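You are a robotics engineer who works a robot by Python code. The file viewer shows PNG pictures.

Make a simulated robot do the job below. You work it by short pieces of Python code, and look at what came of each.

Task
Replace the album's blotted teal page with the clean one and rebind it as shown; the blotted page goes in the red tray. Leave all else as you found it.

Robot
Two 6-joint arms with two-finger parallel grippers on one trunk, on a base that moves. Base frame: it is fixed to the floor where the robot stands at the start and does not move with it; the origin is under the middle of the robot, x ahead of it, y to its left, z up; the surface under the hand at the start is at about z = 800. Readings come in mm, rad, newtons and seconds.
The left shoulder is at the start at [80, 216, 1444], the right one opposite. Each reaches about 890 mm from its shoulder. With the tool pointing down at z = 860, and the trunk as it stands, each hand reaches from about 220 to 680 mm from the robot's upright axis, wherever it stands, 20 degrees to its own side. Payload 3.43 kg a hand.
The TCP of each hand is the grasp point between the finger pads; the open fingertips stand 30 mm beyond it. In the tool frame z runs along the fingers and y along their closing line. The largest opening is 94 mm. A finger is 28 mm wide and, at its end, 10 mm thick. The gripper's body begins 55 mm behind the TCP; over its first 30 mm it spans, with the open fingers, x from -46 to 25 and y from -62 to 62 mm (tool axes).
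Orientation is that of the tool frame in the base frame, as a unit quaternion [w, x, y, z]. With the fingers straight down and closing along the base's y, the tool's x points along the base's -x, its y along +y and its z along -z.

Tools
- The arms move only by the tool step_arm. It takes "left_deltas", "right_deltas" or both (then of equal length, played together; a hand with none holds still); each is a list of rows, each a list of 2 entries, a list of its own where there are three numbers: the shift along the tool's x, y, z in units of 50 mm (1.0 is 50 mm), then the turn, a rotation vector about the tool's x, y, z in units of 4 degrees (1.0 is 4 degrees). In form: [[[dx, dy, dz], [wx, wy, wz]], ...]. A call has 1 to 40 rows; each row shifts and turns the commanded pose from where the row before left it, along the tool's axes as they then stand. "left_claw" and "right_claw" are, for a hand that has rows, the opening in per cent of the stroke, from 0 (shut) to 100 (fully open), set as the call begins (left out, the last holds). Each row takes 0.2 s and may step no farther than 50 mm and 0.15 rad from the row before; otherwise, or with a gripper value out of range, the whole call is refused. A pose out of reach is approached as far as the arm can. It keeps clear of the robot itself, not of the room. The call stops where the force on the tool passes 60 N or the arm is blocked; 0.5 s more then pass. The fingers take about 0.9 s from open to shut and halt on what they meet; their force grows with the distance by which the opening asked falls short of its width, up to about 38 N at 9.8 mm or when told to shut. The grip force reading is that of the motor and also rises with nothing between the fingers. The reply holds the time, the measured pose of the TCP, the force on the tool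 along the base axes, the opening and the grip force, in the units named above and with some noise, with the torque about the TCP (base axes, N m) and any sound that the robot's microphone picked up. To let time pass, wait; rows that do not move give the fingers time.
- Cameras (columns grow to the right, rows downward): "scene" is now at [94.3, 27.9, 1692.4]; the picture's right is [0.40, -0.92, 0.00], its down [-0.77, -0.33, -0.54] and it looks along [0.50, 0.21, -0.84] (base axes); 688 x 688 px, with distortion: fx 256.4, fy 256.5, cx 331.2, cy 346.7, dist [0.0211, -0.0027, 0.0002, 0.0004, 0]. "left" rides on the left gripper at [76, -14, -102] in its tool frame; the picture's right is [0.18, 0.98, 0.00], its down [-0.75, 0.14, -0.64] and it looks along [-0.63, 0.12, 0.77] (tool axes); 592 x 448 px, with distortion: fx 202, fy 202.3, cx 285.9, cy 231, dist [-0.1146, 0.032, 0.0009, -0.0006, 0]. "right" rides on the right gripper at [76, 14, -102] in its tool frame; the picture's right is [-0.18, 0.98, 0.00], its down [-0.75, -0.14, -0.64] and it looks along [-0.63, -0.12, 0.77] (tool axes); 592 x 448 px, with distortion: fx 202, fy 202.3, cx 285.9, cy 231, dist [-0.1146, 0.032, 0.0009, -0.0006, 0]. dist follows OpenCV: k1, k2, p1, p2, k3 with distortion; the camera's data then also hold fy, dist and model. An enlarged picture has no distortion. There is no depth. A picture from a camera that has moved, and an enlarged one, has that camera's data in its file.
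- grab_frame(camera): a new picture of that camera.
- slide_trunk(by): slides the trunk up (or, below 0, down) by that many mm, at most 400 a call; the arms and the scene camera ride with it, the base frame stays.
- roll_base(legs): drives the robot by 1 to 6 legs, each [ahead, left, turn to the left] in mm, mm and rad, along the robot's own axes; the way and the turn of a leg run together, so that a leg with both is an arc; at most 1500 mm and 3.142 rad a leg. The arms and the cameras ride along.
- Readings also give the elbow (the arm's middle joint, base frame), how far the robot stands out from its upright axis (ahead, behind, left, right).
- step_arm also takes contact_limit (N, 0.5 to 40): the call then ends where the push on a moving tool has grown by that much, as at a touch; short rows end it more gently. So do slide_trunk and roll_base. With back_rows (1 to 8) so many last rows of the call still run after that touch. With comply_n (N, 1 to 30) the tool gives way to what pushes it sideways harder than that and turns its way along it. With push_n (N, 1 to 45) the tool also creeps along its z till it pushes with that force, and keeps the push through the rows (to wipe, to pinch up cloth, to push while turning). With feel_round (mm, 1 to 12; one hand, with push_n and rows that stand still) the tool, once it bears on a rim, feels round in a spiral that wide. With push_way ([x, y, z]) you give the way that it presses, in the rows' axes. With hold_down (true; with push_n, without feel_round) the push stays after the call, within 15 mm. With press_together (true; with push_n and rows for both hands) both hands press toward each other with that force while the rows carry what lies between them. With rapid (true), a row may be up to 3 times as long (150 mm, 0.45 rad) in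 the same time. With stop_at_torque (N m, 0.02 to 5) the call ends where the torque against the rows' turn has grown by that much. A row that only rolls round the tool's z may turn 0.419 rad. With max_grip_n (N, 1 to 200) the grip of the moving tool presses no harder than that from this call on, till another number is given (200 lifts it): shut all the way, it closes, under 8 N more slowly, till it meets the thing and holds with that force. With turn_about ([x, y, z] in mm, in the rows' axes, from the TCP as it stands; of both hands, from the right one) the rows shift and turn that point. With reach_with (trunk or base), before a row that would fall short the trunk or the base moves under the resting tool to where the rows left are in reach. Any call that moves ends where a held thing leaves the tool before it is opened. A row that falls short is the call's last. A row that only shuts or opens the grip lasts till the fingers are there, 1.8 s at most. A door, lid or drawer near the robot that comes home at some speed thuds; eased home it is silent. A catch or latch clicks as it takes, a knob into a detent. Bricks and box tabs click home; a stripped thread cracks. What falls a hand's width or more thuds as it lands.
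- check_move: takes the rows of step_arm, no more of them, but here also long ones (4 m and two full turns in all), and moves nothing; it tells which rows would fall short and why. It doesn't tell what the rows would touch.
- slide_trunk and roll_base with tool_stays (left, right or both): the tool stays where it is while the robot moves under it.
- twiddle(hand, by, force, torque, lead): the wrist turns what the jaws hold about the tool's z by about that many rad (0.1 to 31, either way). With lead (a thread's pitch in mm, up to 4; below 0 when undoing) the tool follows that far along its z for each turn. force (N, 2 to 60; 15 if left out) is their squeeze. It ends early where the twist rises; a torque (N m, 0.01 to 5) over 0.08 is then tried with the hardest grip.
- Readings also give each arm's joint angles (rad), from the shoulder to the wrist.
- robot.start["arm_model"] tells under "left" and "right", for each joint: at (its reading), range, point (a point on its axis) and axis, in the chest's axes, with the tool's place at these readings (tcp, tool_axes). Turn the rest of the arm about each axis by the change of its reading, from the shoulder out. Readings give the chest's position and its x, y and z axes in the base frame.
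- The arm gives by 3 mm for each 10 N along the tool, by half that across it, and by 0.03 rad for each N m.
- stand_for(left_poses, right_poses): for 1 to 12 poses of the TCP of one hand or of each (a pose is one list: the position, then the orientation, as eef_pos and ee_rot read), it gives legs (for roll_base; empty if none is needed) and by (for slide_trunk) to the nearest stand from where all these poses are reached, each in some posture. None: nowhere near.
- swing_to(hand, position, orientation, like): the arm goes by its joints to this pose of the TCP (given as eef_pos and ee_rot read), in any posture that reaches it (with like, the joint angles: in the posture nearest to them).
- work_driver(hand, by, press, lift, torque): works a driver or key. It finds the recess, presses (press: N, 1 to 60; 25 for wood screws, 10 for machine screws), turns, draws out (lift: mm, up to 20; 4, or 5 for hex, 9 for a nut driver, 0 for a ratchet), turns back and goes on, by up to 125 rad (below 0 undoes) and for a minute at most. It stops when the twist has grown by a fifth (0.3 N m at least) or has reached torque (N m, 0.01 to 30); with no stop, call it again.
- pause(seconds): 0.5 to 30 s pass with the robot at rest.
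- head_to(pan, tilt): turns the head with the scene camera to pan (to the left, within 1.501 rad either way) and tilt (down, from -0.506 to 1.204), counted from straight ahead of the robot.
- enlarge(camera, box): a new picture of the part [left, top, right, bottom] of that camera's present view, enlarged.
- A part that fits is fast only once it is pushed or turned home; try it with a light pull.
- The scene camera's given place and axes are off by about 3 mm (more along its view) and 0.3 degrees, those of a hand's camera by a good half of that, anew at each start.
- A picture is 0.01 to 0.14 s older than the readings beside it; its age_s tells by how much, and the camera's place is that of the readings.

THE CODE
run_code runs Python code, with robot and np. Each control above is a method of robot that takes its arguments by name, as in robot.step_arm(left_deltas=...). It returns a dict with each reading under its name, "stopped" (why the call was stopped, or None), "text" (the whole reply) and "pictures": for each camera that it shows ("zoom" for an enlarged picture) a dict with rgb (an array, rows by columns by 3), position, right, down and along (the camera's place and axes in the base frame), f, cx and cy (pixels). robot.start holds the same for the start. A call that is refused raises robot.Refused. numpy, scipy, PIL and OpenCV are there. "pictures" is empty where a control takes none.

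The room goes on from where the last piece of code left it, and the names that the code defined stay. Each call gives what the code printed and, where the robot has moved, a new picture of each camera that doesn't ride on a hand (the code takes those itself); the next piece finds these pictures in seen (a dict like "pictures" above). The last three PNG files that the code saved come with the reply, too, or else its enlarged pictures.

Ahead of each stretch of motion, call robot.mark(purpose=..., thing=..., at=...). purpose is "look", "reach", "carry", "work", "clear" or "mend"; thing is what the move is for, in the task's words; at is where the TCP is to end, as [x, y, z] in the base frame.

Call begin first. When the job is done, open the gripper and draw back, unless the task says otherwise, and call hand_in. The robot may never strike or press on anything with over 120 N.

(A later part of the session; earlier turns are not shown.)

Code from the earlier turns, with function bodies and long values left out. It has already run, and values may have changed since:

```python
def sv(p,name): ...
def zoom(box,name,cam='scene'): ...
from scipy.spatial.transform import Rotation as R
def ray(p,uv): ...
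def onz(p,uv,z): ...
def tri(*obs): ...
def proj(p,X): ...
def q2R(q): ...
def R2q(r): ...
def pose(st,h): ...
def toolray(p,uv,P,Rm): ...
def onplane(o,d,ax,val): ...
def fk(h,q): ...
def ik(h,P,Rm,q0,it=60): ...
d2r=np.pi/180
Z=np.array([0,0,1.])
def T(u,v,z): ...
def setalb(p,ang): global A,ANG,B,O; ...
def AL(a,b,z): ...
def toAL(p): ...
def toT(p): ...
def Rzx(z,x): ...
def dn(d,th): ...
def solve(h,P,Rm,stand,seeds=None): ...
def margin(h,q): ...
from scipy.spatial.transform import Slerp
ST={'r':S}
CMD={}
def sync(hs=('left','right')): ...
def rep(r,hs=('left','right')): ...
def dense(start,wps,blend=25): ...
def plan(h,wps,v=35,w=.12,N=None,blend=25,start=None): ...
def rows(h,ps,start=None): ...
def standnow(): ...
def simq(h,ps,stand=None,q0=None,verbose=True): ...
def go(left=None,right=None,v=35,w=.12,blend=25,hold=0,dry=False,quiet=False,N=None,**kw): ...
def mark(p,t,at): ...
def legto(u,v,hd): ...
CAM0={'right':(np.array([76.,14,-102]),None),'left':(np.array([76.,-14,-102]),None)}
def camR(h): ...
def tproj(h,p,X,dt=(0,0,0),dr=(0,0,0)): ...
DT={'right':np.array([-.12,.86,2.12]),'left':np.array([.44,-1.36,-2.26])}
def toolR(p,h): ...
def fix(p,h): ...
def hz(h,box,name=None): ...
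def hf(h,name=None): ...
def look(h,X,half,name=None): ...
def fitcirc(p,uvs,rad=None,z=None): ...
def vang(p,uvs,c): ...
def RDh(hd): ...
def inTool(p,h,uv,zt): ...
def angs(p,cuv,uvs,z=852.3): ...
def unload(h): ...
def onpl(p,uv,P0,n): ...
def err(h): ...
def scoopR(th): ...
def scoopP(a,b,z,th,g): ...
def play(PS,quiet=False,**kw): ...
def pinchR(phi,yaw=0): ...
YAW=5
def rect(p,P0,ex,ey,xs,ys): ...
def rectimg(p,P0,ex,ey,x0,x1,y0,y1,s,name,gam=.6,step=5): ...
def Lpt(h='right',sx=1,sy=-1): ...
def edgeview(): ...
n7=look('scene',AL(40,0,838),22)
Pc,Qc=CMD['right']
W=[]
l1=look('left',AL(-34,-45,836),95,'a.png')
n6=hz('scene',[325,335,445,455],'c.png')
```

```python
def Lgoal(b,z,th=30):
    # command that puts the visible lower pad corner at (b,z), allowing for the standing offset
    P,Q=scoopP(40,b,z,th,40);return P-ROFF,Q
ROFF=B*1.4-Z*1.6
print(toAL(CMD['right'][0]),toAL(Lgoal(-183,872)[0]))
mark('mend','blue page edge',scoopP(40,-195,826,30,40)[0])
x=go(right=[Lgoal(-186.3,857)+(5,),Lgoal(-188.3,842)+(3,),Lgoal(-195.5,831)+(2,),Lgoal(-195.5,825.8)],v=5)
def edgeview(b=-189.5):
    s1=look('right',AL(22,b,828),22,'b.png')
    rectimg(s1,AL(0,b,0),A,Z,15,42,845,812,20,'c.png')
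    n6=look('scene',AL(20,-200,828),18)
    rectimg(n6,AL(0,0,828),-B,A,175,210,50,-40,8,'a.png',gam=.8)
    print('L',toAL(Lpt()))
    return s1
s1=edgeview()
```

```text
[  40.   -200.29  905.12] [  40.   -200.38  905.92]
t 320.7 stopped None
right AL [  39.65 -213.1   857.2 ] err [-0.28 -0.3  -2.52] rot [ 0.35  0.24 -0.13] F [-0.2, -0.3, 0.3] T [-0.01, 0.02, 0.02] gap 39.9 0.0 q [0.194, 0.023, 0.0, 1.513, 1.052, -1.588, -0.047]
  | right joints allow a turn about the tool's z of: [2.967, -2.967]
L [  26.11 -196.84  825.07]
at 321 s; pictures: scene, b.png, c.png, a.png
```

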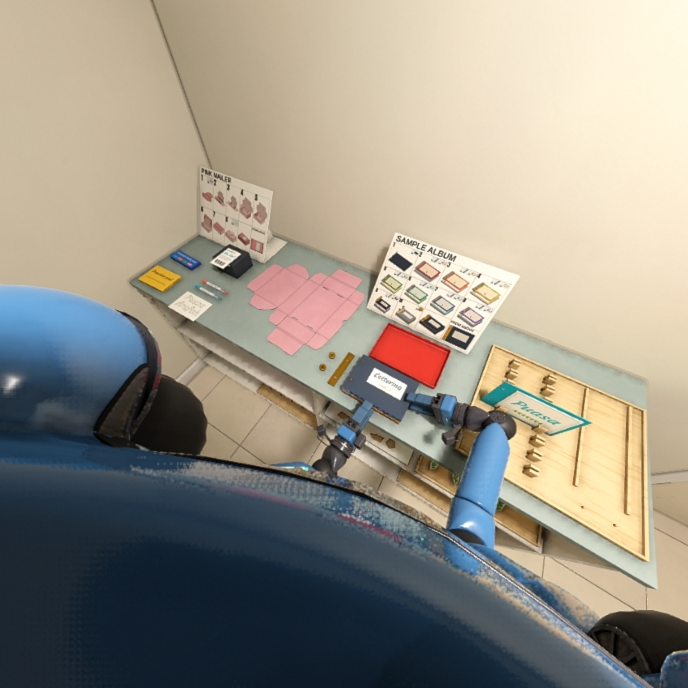

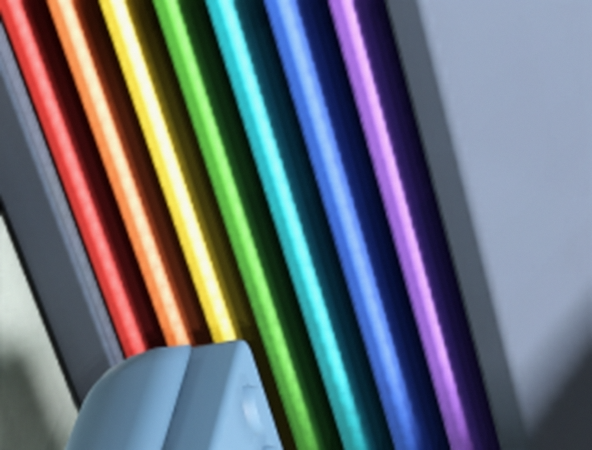

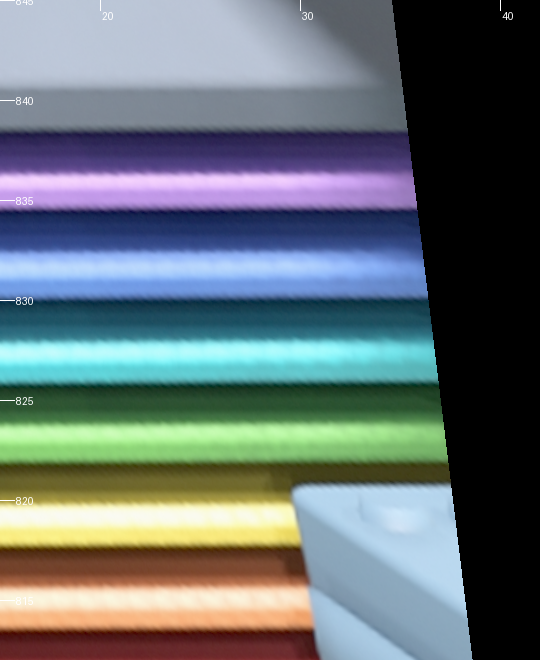

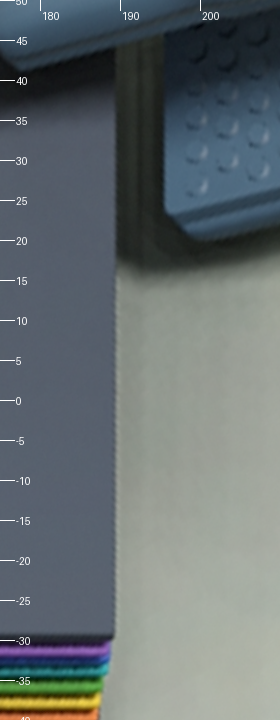

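```python
Pc,Qc=CMD['right']
mark('reach','blue page edge',pose(ST['r'],'right')[0]+B*7)
x=go(right=[(Pc+B*4+Z*.3,Qc)],v=2,quiet=True)
x=go(right=[(Pc+B*7.3+Z*.3,Qc)],v=.6,contact_limit=1.2)
s1=edgeview(-188.5)
```

```text
t 323.7 stopped stopped in row 7 (right hand): the force on the tool changed by as much as was asked; the commanded pose now lies on the row's line, as far along as the tool got
right AL [  38.66 -204.91  857.8 ] err [-1.48  0.28 -2.22] rot [ 0.18  0.27 -0.23] F [-0.7, -0.6, -0.2] T [-0.01, 0.0, 0.02] gap 39.9 0.1 q [0.173, 0.021, 0.0, 1.513, 1.052, -1.571, -0.035]
  | right joints allow a turn about the tool's z of: [2.967, -2.967]
  | stopped in row 7 (right hand): the force on the tool changed by as much as was asked; the commanded pose now lies on the row's line, as far along as the tool got
L [  25.1  -188.71  825.64]
at 324 s; pictures: scene, b.png, c.png, a.png
```

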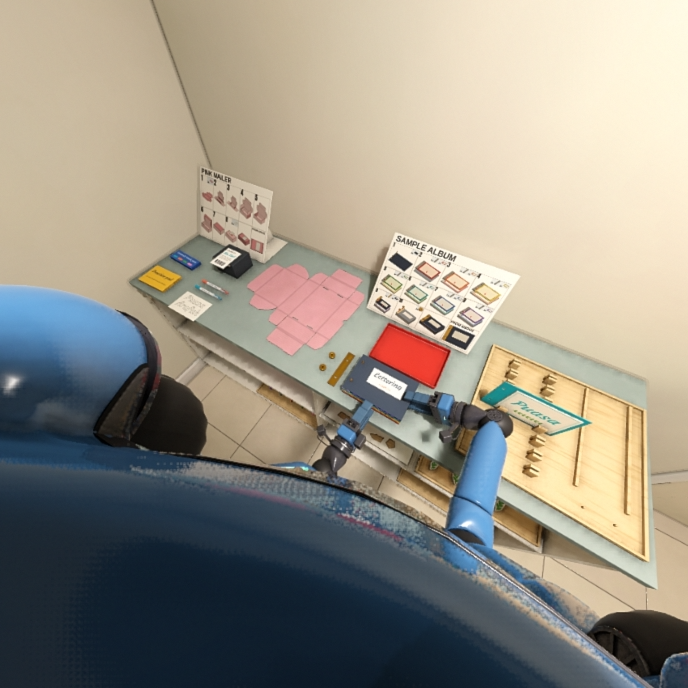

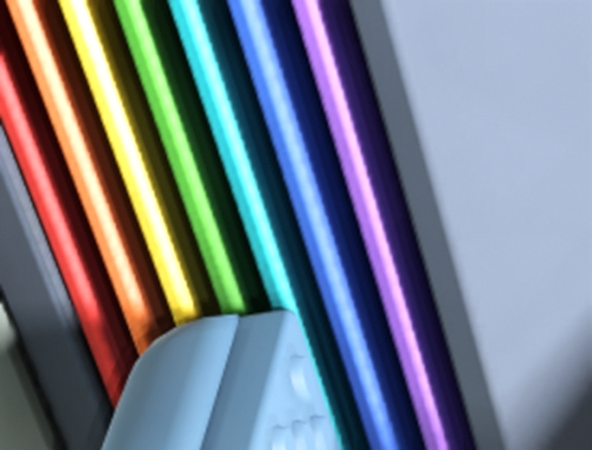

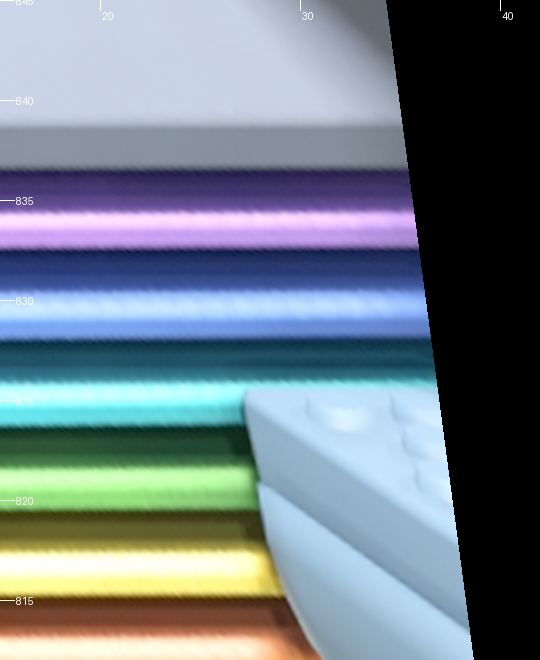

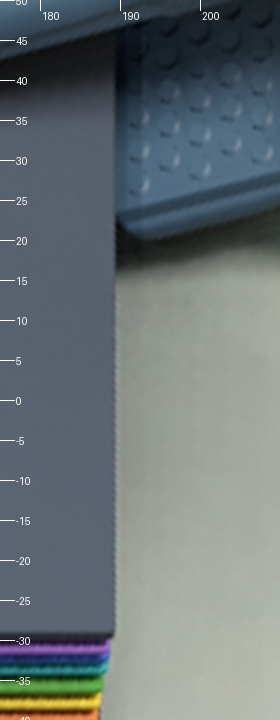

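```python
Pc,Qc=CMD['right']
mark('work','pages above the teal page',pose(ST['r'],'right')[0]+B*3.5+Z*14)
x=go(right=[(Pc+B*2.2+Z*2.8,Qc,.3),(Pc+B*3.5+Z*14,Qc)],v=1.8)
s1=look('right',Lpt(),25,'b.png')
n6=look('scene',AL(20,-195,838),18)
rectimg(n6,AL(0,0,840),-B,A,175,215,50,-40,8,'a.png',gam=.8);print(toAL(Lpt()))
```

```text
t 325.9 stopped None
right AL [  39.95 -201.84  871.3 ] err [ 1.36 -0.07 -0.5 ] rot [-0.1  -0.03  0.26] F [0.7, -1.6, -1.5] T [-0.07, -0.06, 0.01] gap 40.1 1.0 q [0.162, 0.017, 0.0, 1.566, 1.049, -1.585, 0.01]
  | right joints allow a turn about the tool's z of: [2.967, -2.967]
[  26.32 -185.81  839.03]
at 326 s; pictures: scene, b.png, a.png
```

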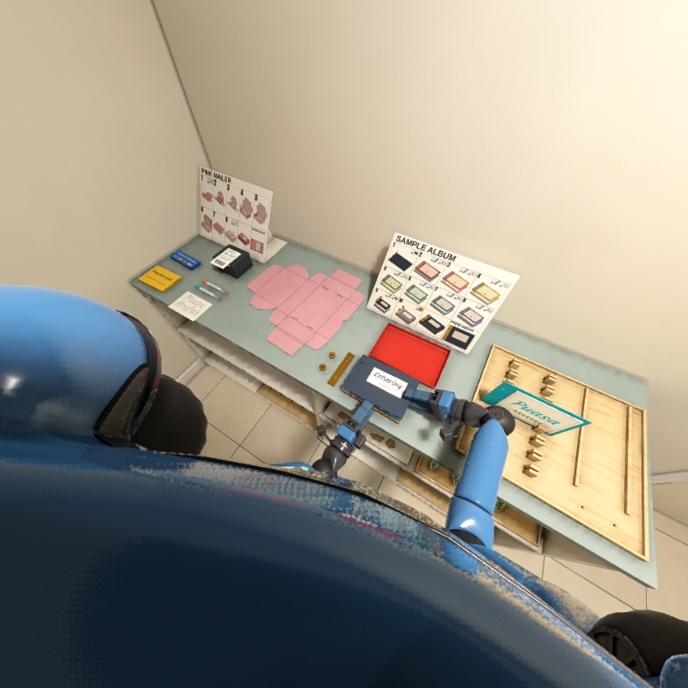

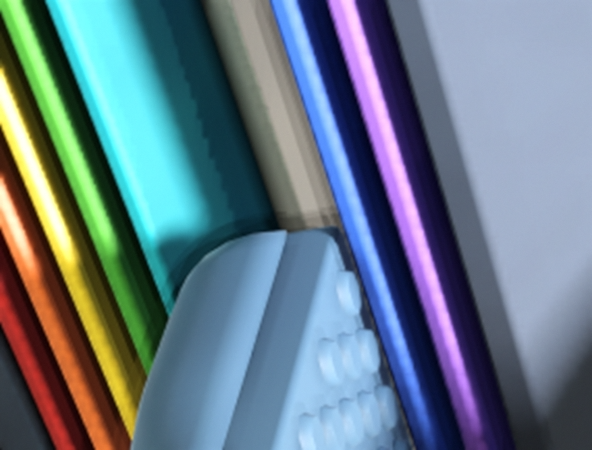

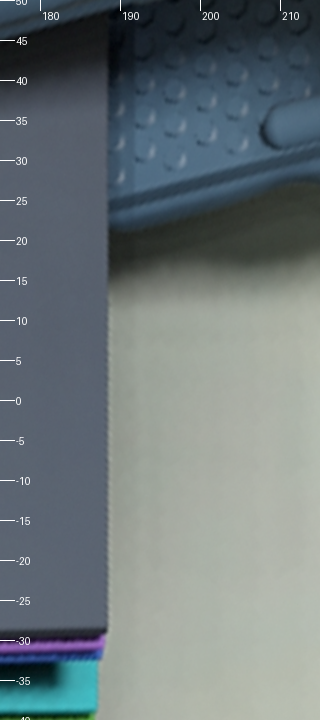

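```python
Pc,Qc=CMD['right']
W=[]
for dz in np.linspace(0,31,7)[1:]:
    arc=208*(np.cos(np.arcsin(13/208))-np.cos(np.arcsin((13+dz)/208)))
    W.append((Pc+Z*dz+B*(arc+.02*dz),Qc,2))
mark('work','pages above the teal page',pose(ST['r'],'right')[0]+B*5+Z*31)
x=go(right=W,v=5)
s1=look('right',Lpt(),30,'b.png')
l1=look('left',AL(-34,-45,836),110)
rectimg(l1,AL(-34,0,0),B,Z,30,-130,880,795,5.5,'a.png',gam=.5)
n6=hz('scene',[325,335,445,455],'c.png')
```

```text
t 328.3 stopped None
right AL [  39.9  -197.26  904.  ] err [ 1.41 -0.4   1.2 ] rot [-0.02  0.14  0.21] F [-0.1, -0.7, -0.7] T [-0.05, -0.03, 0.02] gap 40.1 1.3 q [0.15, 0.014, 0.0, 1.665, 1.052, -1.625, 0.099]
  | right joints allow a turn about the tool's z of: [2.793, -2.967]
at 328 s; pictures: scene, b.png, a.png, c.png
```

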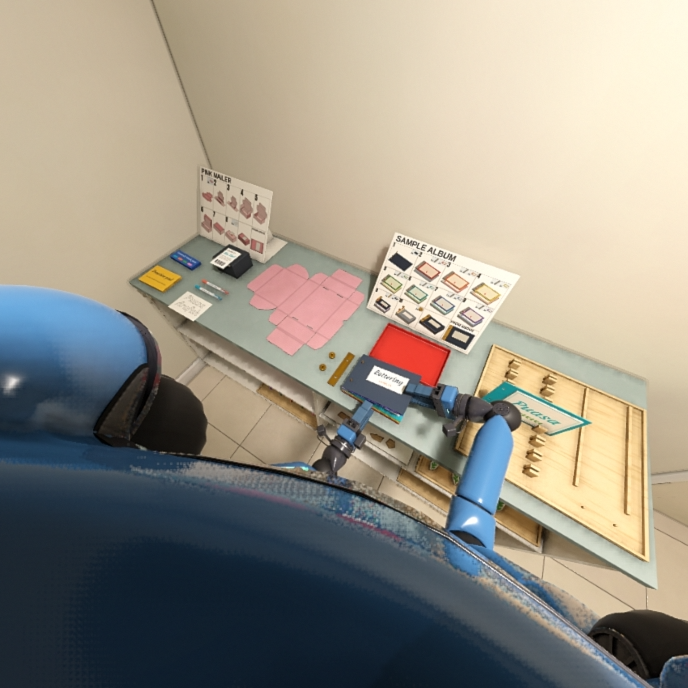

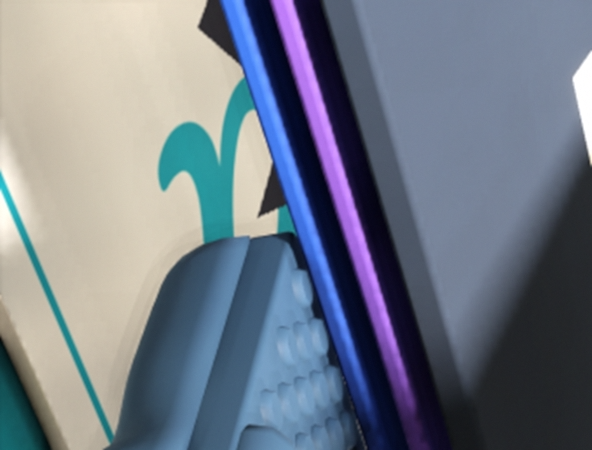

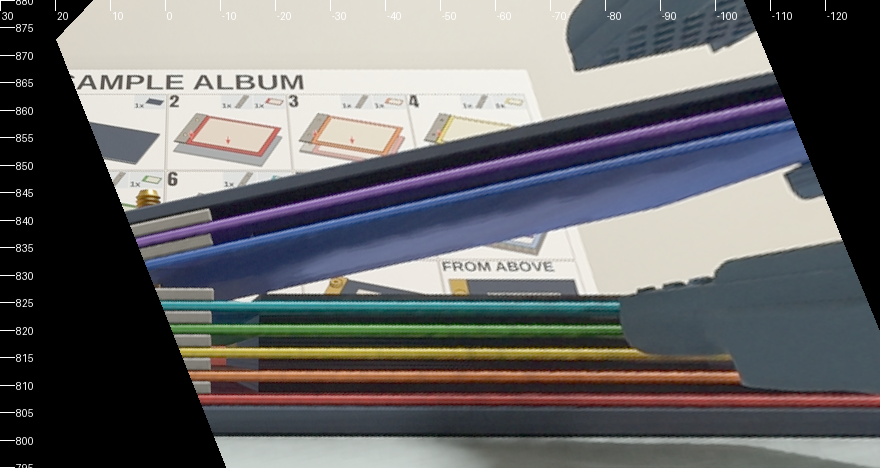

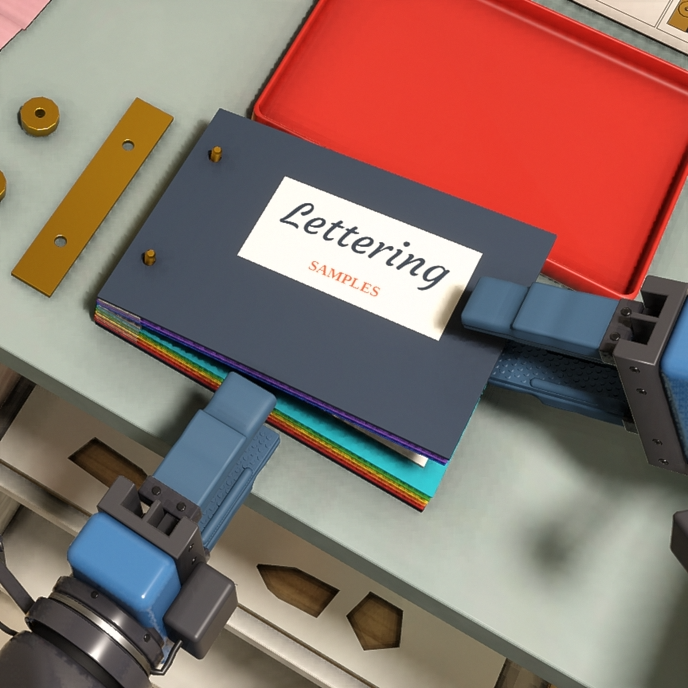

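```python
def tcpcam(p,h):
    Q=toolR(p,h);return p['position']-Q.apply(CAM0[h][0]+DT[h]),Q
Pcam,Qcam=tcpcam(l1,'left');print(toAL(Pcam),toAL(CMD['left'][0]))
dP=CMD['left'][0]-Pcam;dQ=CMD['left'][1]*Qcam.inv();print(dQ.as_rotvec()/d2r)
QP=dQ*pinchR(12.5,YAW)
mark('reach','pages above the teal page',AL(-39,-80,854.7))
x=go(left=[(AL(-70,-80,854.7)+dP,QP,3),(AL(-39,-80,854.7)+dP,QP)],v=4,left_claw=24,contact_limit=2.5)
l1=look('left',AL(-34,-55,845),90)
rectimg(l1,AL(-34,0,0),B,Z,30,-130,880,795,5.5,'a.png',gam=.5)
n6=hz('scene',[325,335,445,455],'c.png')
print(toAL(tcpcam(l1,'left')[0]))
```

```text
[-75.02 -83.92 846.59] [-73.51 -83.64 846.6 ]
[-0.02 -0.07 -0.08]
t 331.0 stopped None
left AL [-39.24 -80.51 854.  ] err [-1.47 -1.24 -0.71] rot [0.03 0.15 0.02] F [-0.5, 0.9, -0.2] T [-0.01, 0.0, -0.01] gap 22.6 0.0 q [-0.82, -0.353, 0.0, 1.497, -2.154, -0.716, 0.923]
  | left joints allow a turn about the tool's z of: [3.84, -2.094]
[-38.86 -80.14 854.74]
at 331 s; pictures: scene, a.png, c.png
```

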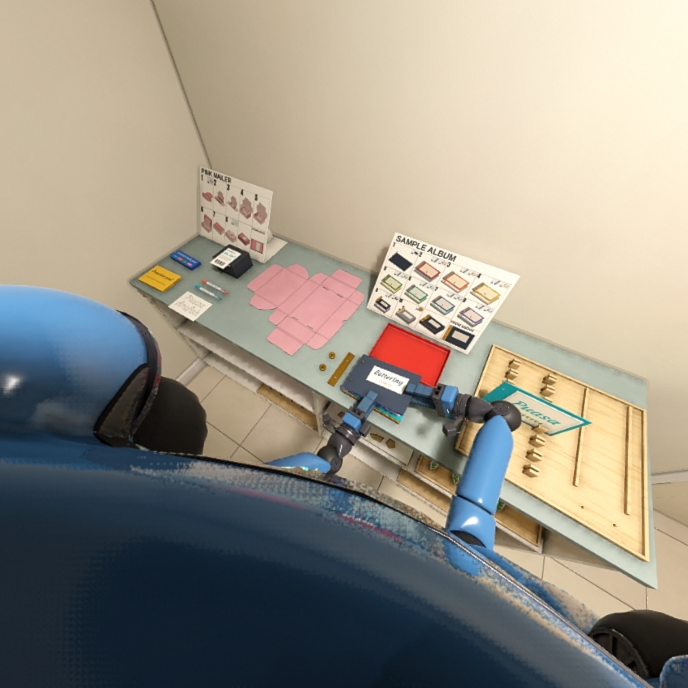

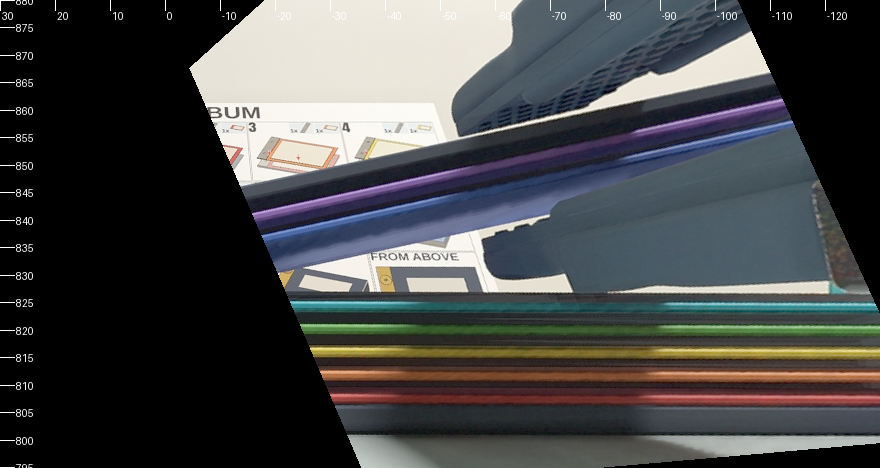

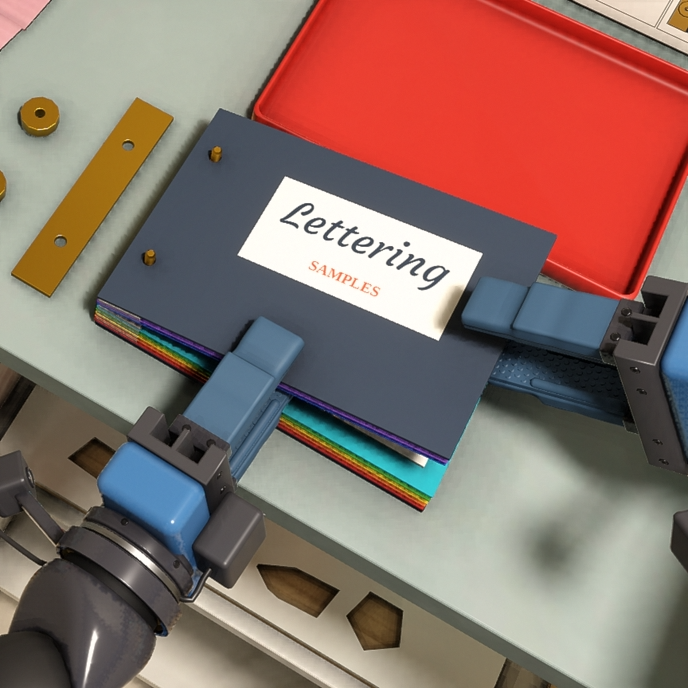

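```python
mark('reach','pages above the teal page',AL(-39,-80,854.7))
x=play({'left':[CMD['left']]*5},left_claw=0,max_grip_n=200)
rep(x,('right',))
GRP_CMD=CMD['left'];GRP_MEAS=pose(x,'left');GRP_ST=x
ref0=look('scene',AL(40,0,840),22,'a.png')
ref1=hz('scene',[325,335,445,455],'b.png')
ref2=look('left',AL(-34,-55,845),90,'c.png')
```

```text
t 337.0 stopped None
left AL [-38.05 -80.33 855.4 ] err [-0.37 -0.74  0.69] rot [0.15 0.05 0.04] F [-0.4, -0.3, -0.9] T [0.05, -0.1, 0.01] gap 10.3 38.0 q [-0.82, -0.353, 0.0, 1.497, -2.155, -0.717, 0.922]
  | left joints allow a turn about the tool's z of: [3.84, -2.094]
t 337.0 stopped None
right AL [  39.87 -197.35  904.  ] err [ 1.41 -0.5   1.2 ] rot [-0.02  0.14  0.21] F [-0.3, 0.3, -0.5] T [-0.01, 0.0, 0.06] gap 40.3 0.2 q [0.152, 0.014, 0.0, 1.665, 1.052, -1.625, 0.099]
  | left joints allow a turn about the tool's z of: [3.84, -2.094]
at 341 s; pictures: scene, a.png, b.png, c.png
```

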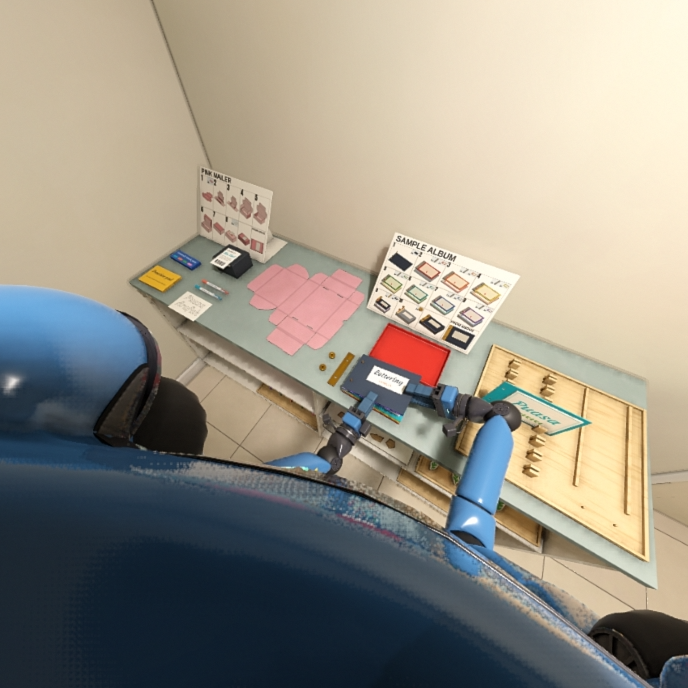

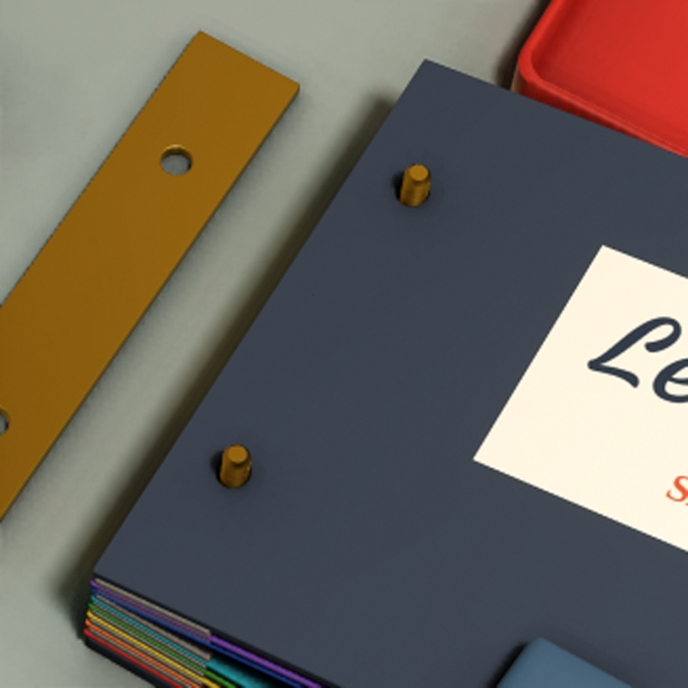

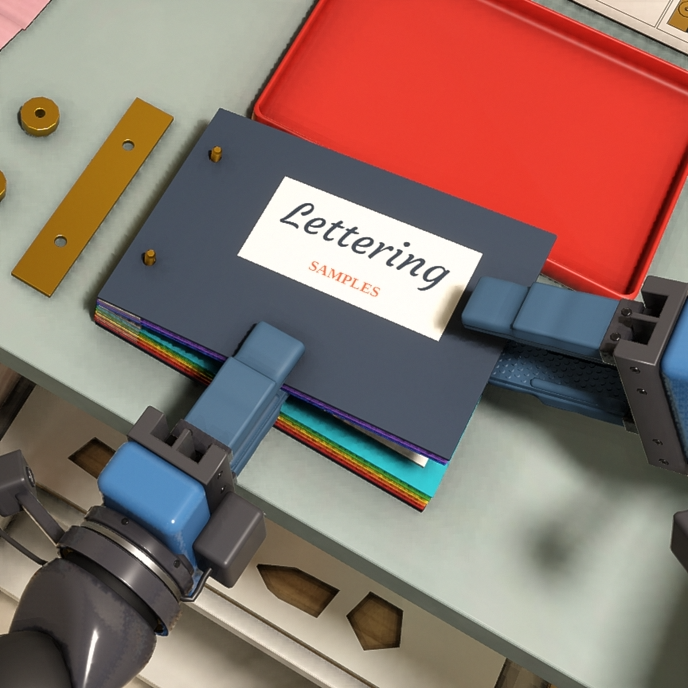

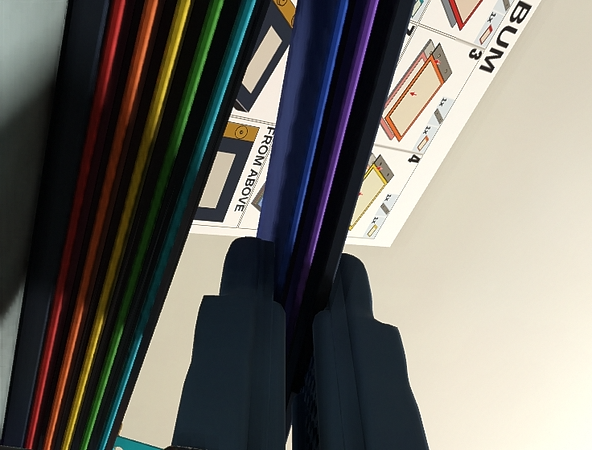

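```python
Pc,Qc=CMD['right']
mark('clear','pages above the teal page',Pc-B*50)
x=go(right=[(Pc-B*12-Z*3,Qc,5),(Pc-B*50,Qc)],v=20,quiet=True)
mark('carry','pages above the teal page',GRP_MEAS[0]+Z*34)
x=go(left=[(GRP_CMD[0]+Z*34,GRP_CMD[1])],v=3,contact_limit=5)
up0=look('scene',AL(40,0,850),22,'a.png')
up1=look('left',AL(-34,-45,865),100,'b.png')
up2=look('right',AL(0,-20,850),45,'c.png')
```

```text
t 346.1 stopped None
left AL [-37.24 -80.04 887.4 ] err [ 0.33 -0.24 -1.31] rot [-0.13  0.46 -0.12] F [0.4, -0.3, -1.4] T [-0.05, 0.17, -0.02] gap 10.3 37.8 q [-0.815, -0.396, 0.0, 1.649, -2.037, -0.654, 0.775]
  | left joints allow a turn about the tool's z of: [3.665, -2.094]
at 350 s; pictures: scene, a.png, b.png, c.png
```

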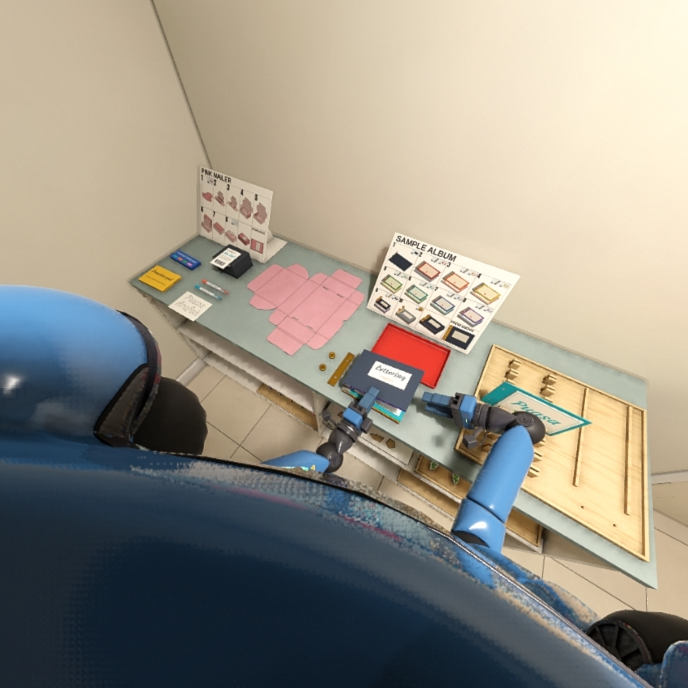

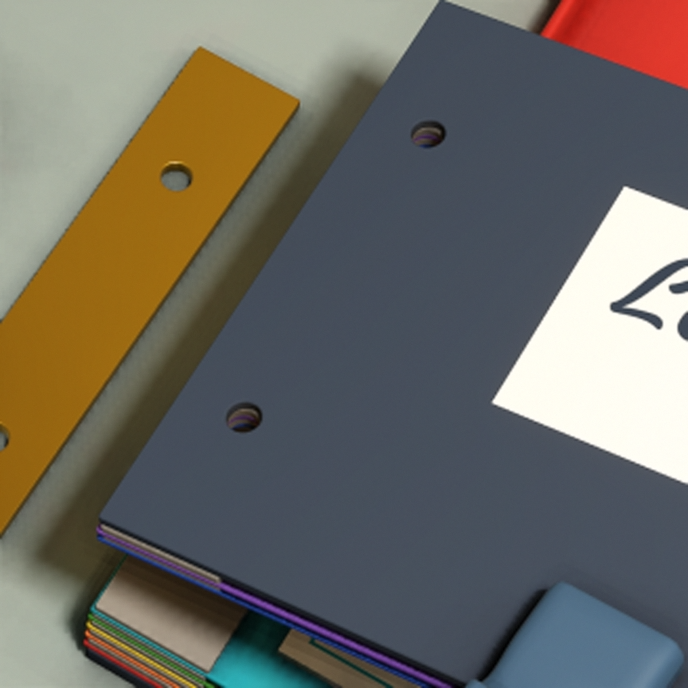

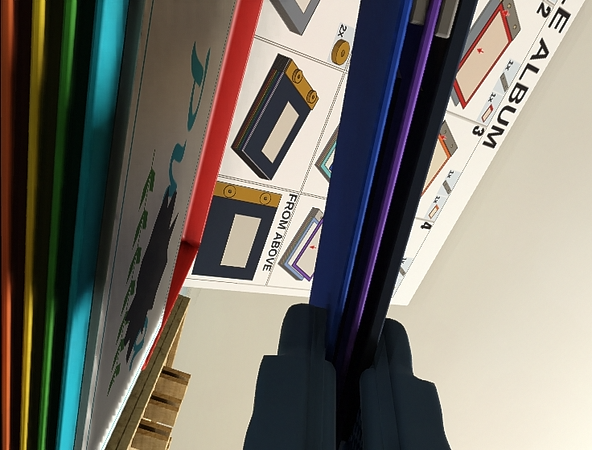

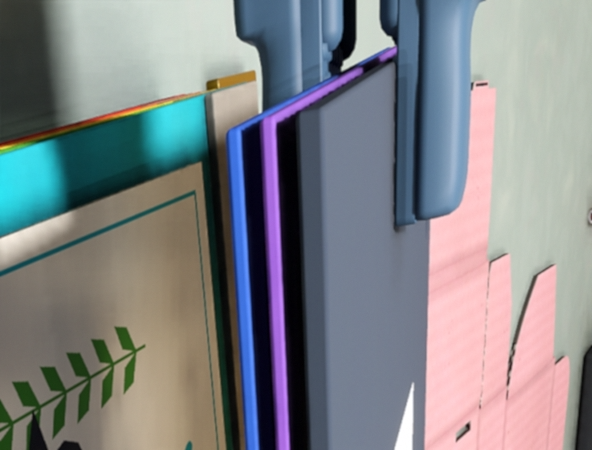

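```python
UP_CMD=CMD['left'];UP_MEAS=pose(ST['r'],'left')
def both(PL_,PR_,dl=0,dr=0):
    PL_=[CMD['left']]*dl+PL_;PR_=[CMD['right']]*dr+PR_
    n=max(len(PL_),len(PR_))
    return {'left':PL_+[PL_[-1]]*(n-len(PL_)),'right':PR_+[PR_[-1]]*(n-len(PR_))}
def chk(PS):
    for h in PS: simq(h,PS[h])
    print(robot.check_move(**{h+'_deltas':rows(h,PS[h])[:40] for h in PS})['text'][:500])
RD=RDh(15.9)
QH=pinchR(0,-35)
Lw=[(AL(-38,-60,900),pinchR(9,YAW),15),(AL(-25,70,905),pinchR(0,-12),60),(AL(-50,215,905),QH)]
Rw=[(AL(30,-150,915),Slerp([0,1],R.concatenate([CMD['right'][1],RD]))(.5),60),(AL(-43,6,900),RD,15),(AL(-43,6,872),RD)]
PS=both(plan('left',Lw,v=25,w=.08),plan('right',Rw,v=35,w=.12),0,6);chk(PS)
mark('carry','pages above the teal page',AL(-50,215,905))
x=play(PS,right_claw=44)
r2=look('right',AL(-20,0,828),65,'a.png')
n6=hz('scene',[270,290,450,470],'c.png')
```

```text
left n 18 maxerr 0.0 margin 0.64 maxdq 0.08 qend [ 0.11 -0.44  0.    1.74 -2.21 -0.44  0.69]
right n 18 maxerr 0.0 margin 0.13 maxdq 0.14 qend [-0.79  0.33  0.    1.47  0.   -1.8   0.94]
every row is in reach
t 356.6 stopped None
left AL [-51.39 214.51 905.6 ] err [-1.2  -0.86  0.6 ] rot [-0.28  0.18 -0.  ] F [-0.4, -0.2, -0.7] T [-0.14, 0.08, -0.01] gap 10.3 37.7 q [0.119, -0.443, 0.0, 1.747, -2.203, -0.426, 0.679]
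right AL [-42.5    6.62 872.1 ] err [0.31 0.73 0.1 ] rot [-0.08 -0.24 -0.03] F [0.0, 0.6, 0.5] T [-0.01, 0.02, -0.02] gap 40.9 0.1 q [-0.791, 0.339, 0.0, 1.468, -0.003, -1.805, 0.942]
  | left joints allow a turn about the tool's z of: [3.665, -2.269]
  | right joints allow a turn about the tool's z of: [1.92, -3.84]
at 359 s; pictures: scene, a.png, c.png
```

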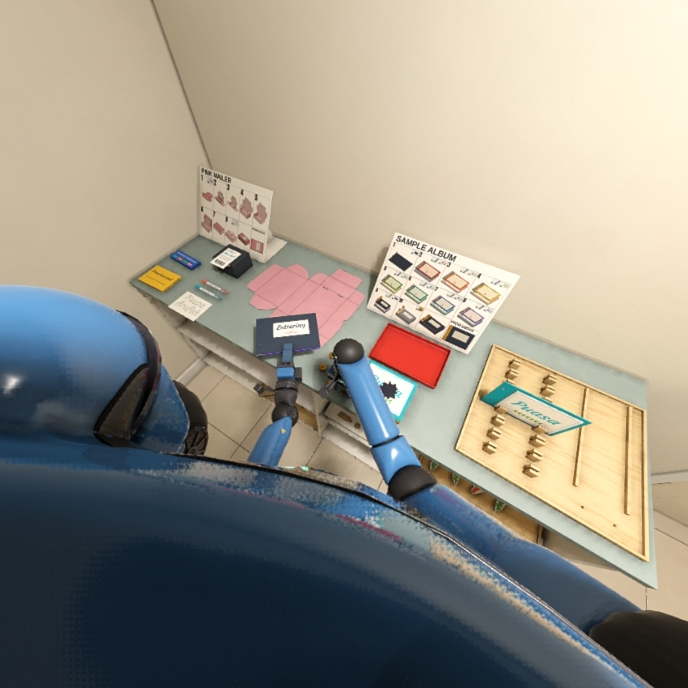

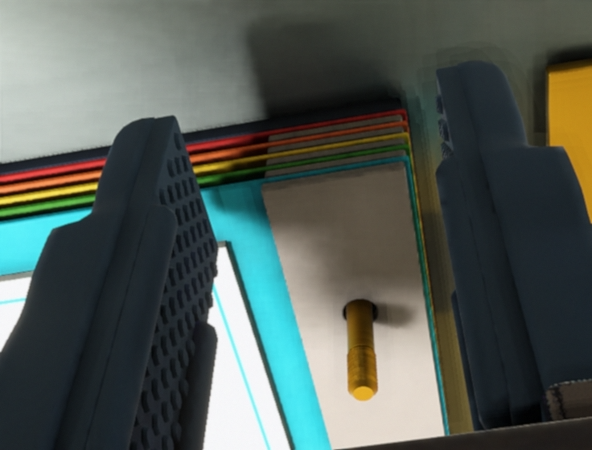

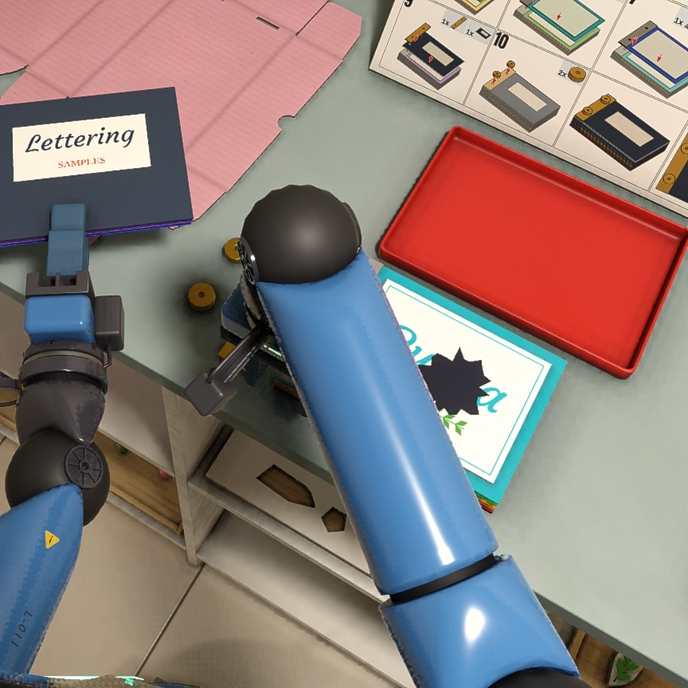

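```python
Pcam,Qcam=tcpcam(r2,'right');print('tcp',toAL(Pcam),toAL(pose(ST['r'],'right')[0]))
for n,uv,z in [('sp nr',(262,185),827.2),('sp nl',(405,165),827.2),('sp fr',(331,449),827.2),('sp fl',(446,434),827.2),('card corner',(226,247),826.7),('card edge',(287,449),826.7),('card near',(0,281),826.7),('teal nl',(408,159),824.7),('hole',(360,311),827.2),('tip',(363,393),853)]:
    print(n,toAL(onz(r2,uv,z)))
```

```text
tcp [-42.53   8.31 872.95] [-42.5    6.62 872.1 ]
sp nr [-31.32  -4.9  827.2 ]
sp nl [-30.7  22.3 827.2]
sp fr [ 44.95  -5.31 827.2 ]
sp fl [ 44.68  22.75 827.2 ]
card corner [-18.18 -15.38 826.7 ]
card edge [ 43.55 -15.98 826.7 ]
card near [-18.3  -63.52 826.7 ]
teal nl [-30.38  23.   824.7 ]
hole [  2.88   8.49 827.2 ]
tip [  1.43   8.47 853.  ]
at 359 s; pictures: none, as the robot has not moved
```

```python
dP=CMD['right'][0]-Pcam;dP[2]=0
mark('reach','spacer',AL(-34.3,8.7,855.5))
x=go(right=[(AL(-34.3,8.7,858.5)+dP,RD)],v=6,quiet=True)
x=go(right=[(AL(-34.3,8.7,851)+dP,RD)],v=1.2,contact_limit=1.8)
r2=look('right',AL(-20,0,828),65,'a.png')
```

```text
t 363.0 stopped stopped in row 6 (right hand): the force on the tool changed by as much as was asked; the commanded pose now lies on the row's line, as far along as the tool got
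right AL [-34.6    6.97 854.4 ] err [0.  0.6 3.4] rot [-0.08 -0.24 -0.03] F [0.1, 0.0, 1.7] T [-0.02, 0.01, -0.03] gap 40.9 0.5 q [-0.775, 0.349, 0.0, 1.396, -0.003, -1.745, 0.927]
  | right joints allow a turn about the tool's z of: [2.094, -3.84]
  | stopped in row 6 (right hand): the force on the tool changed by as much as was asked; the commanded pose now lies on the row's line, as far along as the tool got
at 364 s; pictures: scene, a.png
```

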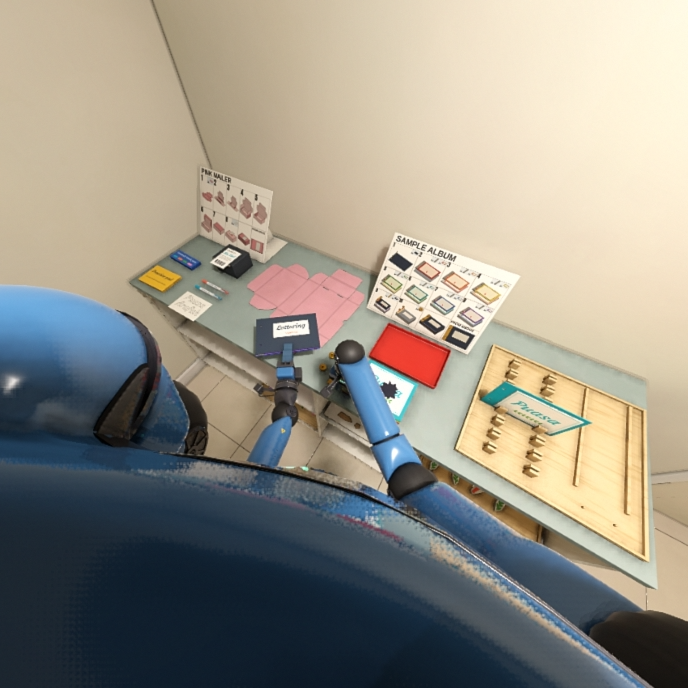

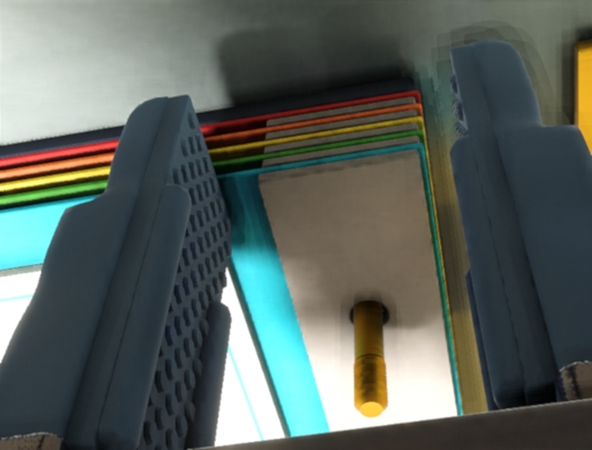

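```python
Pc,Qc=CMD['right']
mark('carry','spacer',AL(-34,-262,831))
x=play({'right':[(Pc+Z*.8,Qc)]*7},right_claw=0,max_grip_n=20)
r2=look('right',AL(-20,0,828),65,'b.png')
x=go(right=[(Pc+Z*36,Qc)],v=4,contact_limit=4)
r2=look('right',AL(-20,0,850),65,'a.png')
n6=hz('scene',[300,320,430,450],'c.png')
```

```text
t 367.6 stopped None
right AL [-34.77   7.12 854.7 ] err [-0.2  0.1 -0.5] rot [-0.11 -0.02 -0.  ] F [-0.6, -0.2, 1.1] T [0.02, 0.01, 0.02] gap 26.9 17.3 q [-0.775, 0.349, 0.0, 1.396, -0.003, -1.747, 0.929]
  | right joints allow a turn about the tool's z of: [2.094, -3.84]
t 371.6 stopped None
right AL [-35.52   6.29 891.5 ] err [-0.7 -0.9  1.1] rot [-0.11 -0.02 -0.  ] F [-0.8, -0.3, 0.6] T [0.02, 0.04, -0.01] gap 26.9 17.5 q [-0.775, 0.36, 0.0, 1.492, -0.003, -1.854, 0.927]
  | right joints allow a turn about the tool's z of: [2.094, -3.84]
at 374 s; pictures: scene, b.png, a.png, c.png
```

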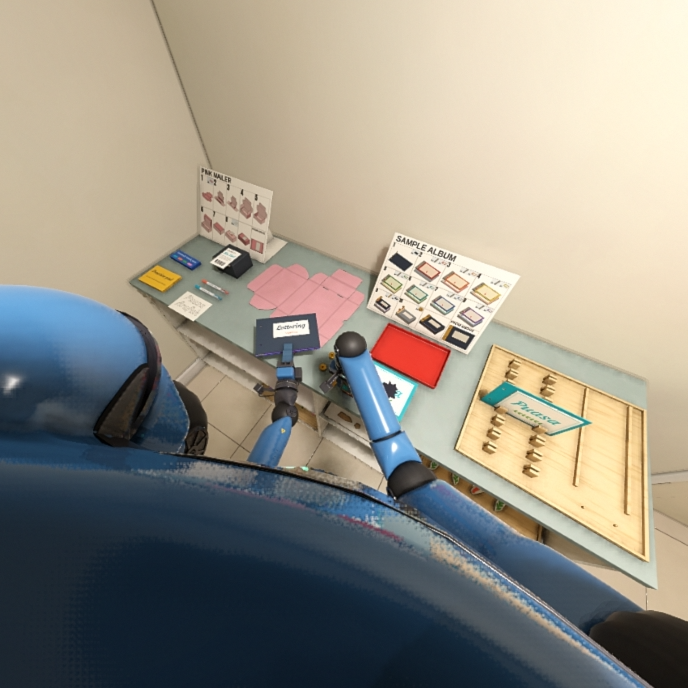

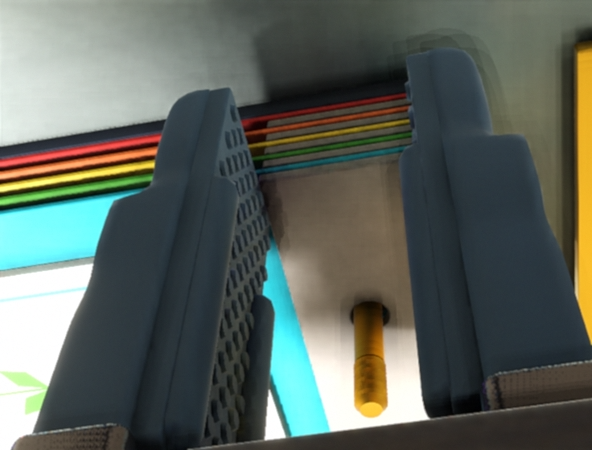

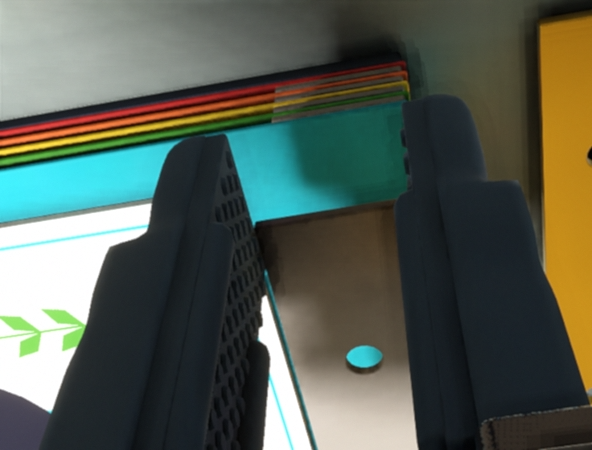

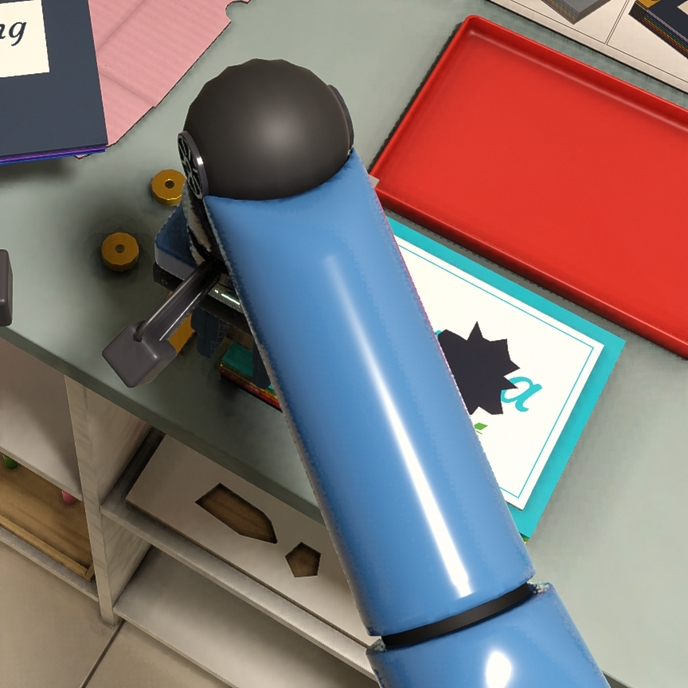

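```python
for z in (850,856,861,866): print(z,toAL(onz(n6,(378,180),z)))
for zt in (26,28,30,32): print(zt,inTool(r2,'right',(364,360),zt),inTool(r2,'right',(258,230),zt))
zfar=[z for z in range(840,870) if toAL(onz(n6,(378,180),z))[0]>116][-1];print(zfar)
if zfar>855:
    Pc,Qc=CMD['right']
    x=go(right=[(Pc+Z*5-B*20,Qc,10),(AL(-34,-262,892),RD,35),(AL(-34,-262,837),RD)],v=35)
    x=go(right=[(AL(-34,-262,826),RD)],v=2,contact_limit=2)
    n6=hz('scene',[330,330,470,470],'c.png')
```

```text
850 [122.49  -4.02 850.  ]
856 [118.85  -5.02 856.  ]
861 [115.81  -5.86 861.  ]
866 [112.77  -6.7  866.  ]
26 [-34.43   0.25  26.  ] [ -2.6  -12.47  26.  ]
28 [-36.18   0.02  28.  ] [ -3.84 -12.91  28.  ]
30 [-37.93  -0.22  30.  ] [ -5.09 -13.34  30.  ]
32 [-39.68  -0.45  32.  ] [ -6.34 -13.78  32.  ]
860
t 378.5 stopped None
right AL [ -31.49 -262.81  836.5 ] err [ 2.64 -0.09 -0.5 ] rot [-0.26  0.2  -0.03] F [-0.6, -0.2, -0.3] T [-0.01, 0.04, 0.0] gap 26.9 17.6 q [-0.222, -0.117, 0.0, 1.92, 0.0, -1.808, 0.374]
  | right joints allow a turn about the tool's z of: [2.618, -3.316]
t 380.8 stopped stopped in row 7 (right hand): the force on the tool changed by as much as was asked; the commanded pose now lies on the row's line, as far along as the tool got
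right AL [ -33.19 -261.49  830.  ] err [0.64 0.71 4.  ] rot [-0.26  0.2  -0.03] F [0.7, -0.3, 0.6] T [-0.02, -0.05, -0.01] gap 26.9 16.6 q [-0.223, -0.12, 0.0, 1.901, 0.0, -1.785, 0.377]
  | right joints allow a turn about the tool's z of: [2.618, -3.316]
  | stopped in row 7 (right hand): the force on the tool changed by as much as was asked; the commanded pose now lies on the row's line, as far along as the tool got
at 382 s; pictures: scene, c.png
```

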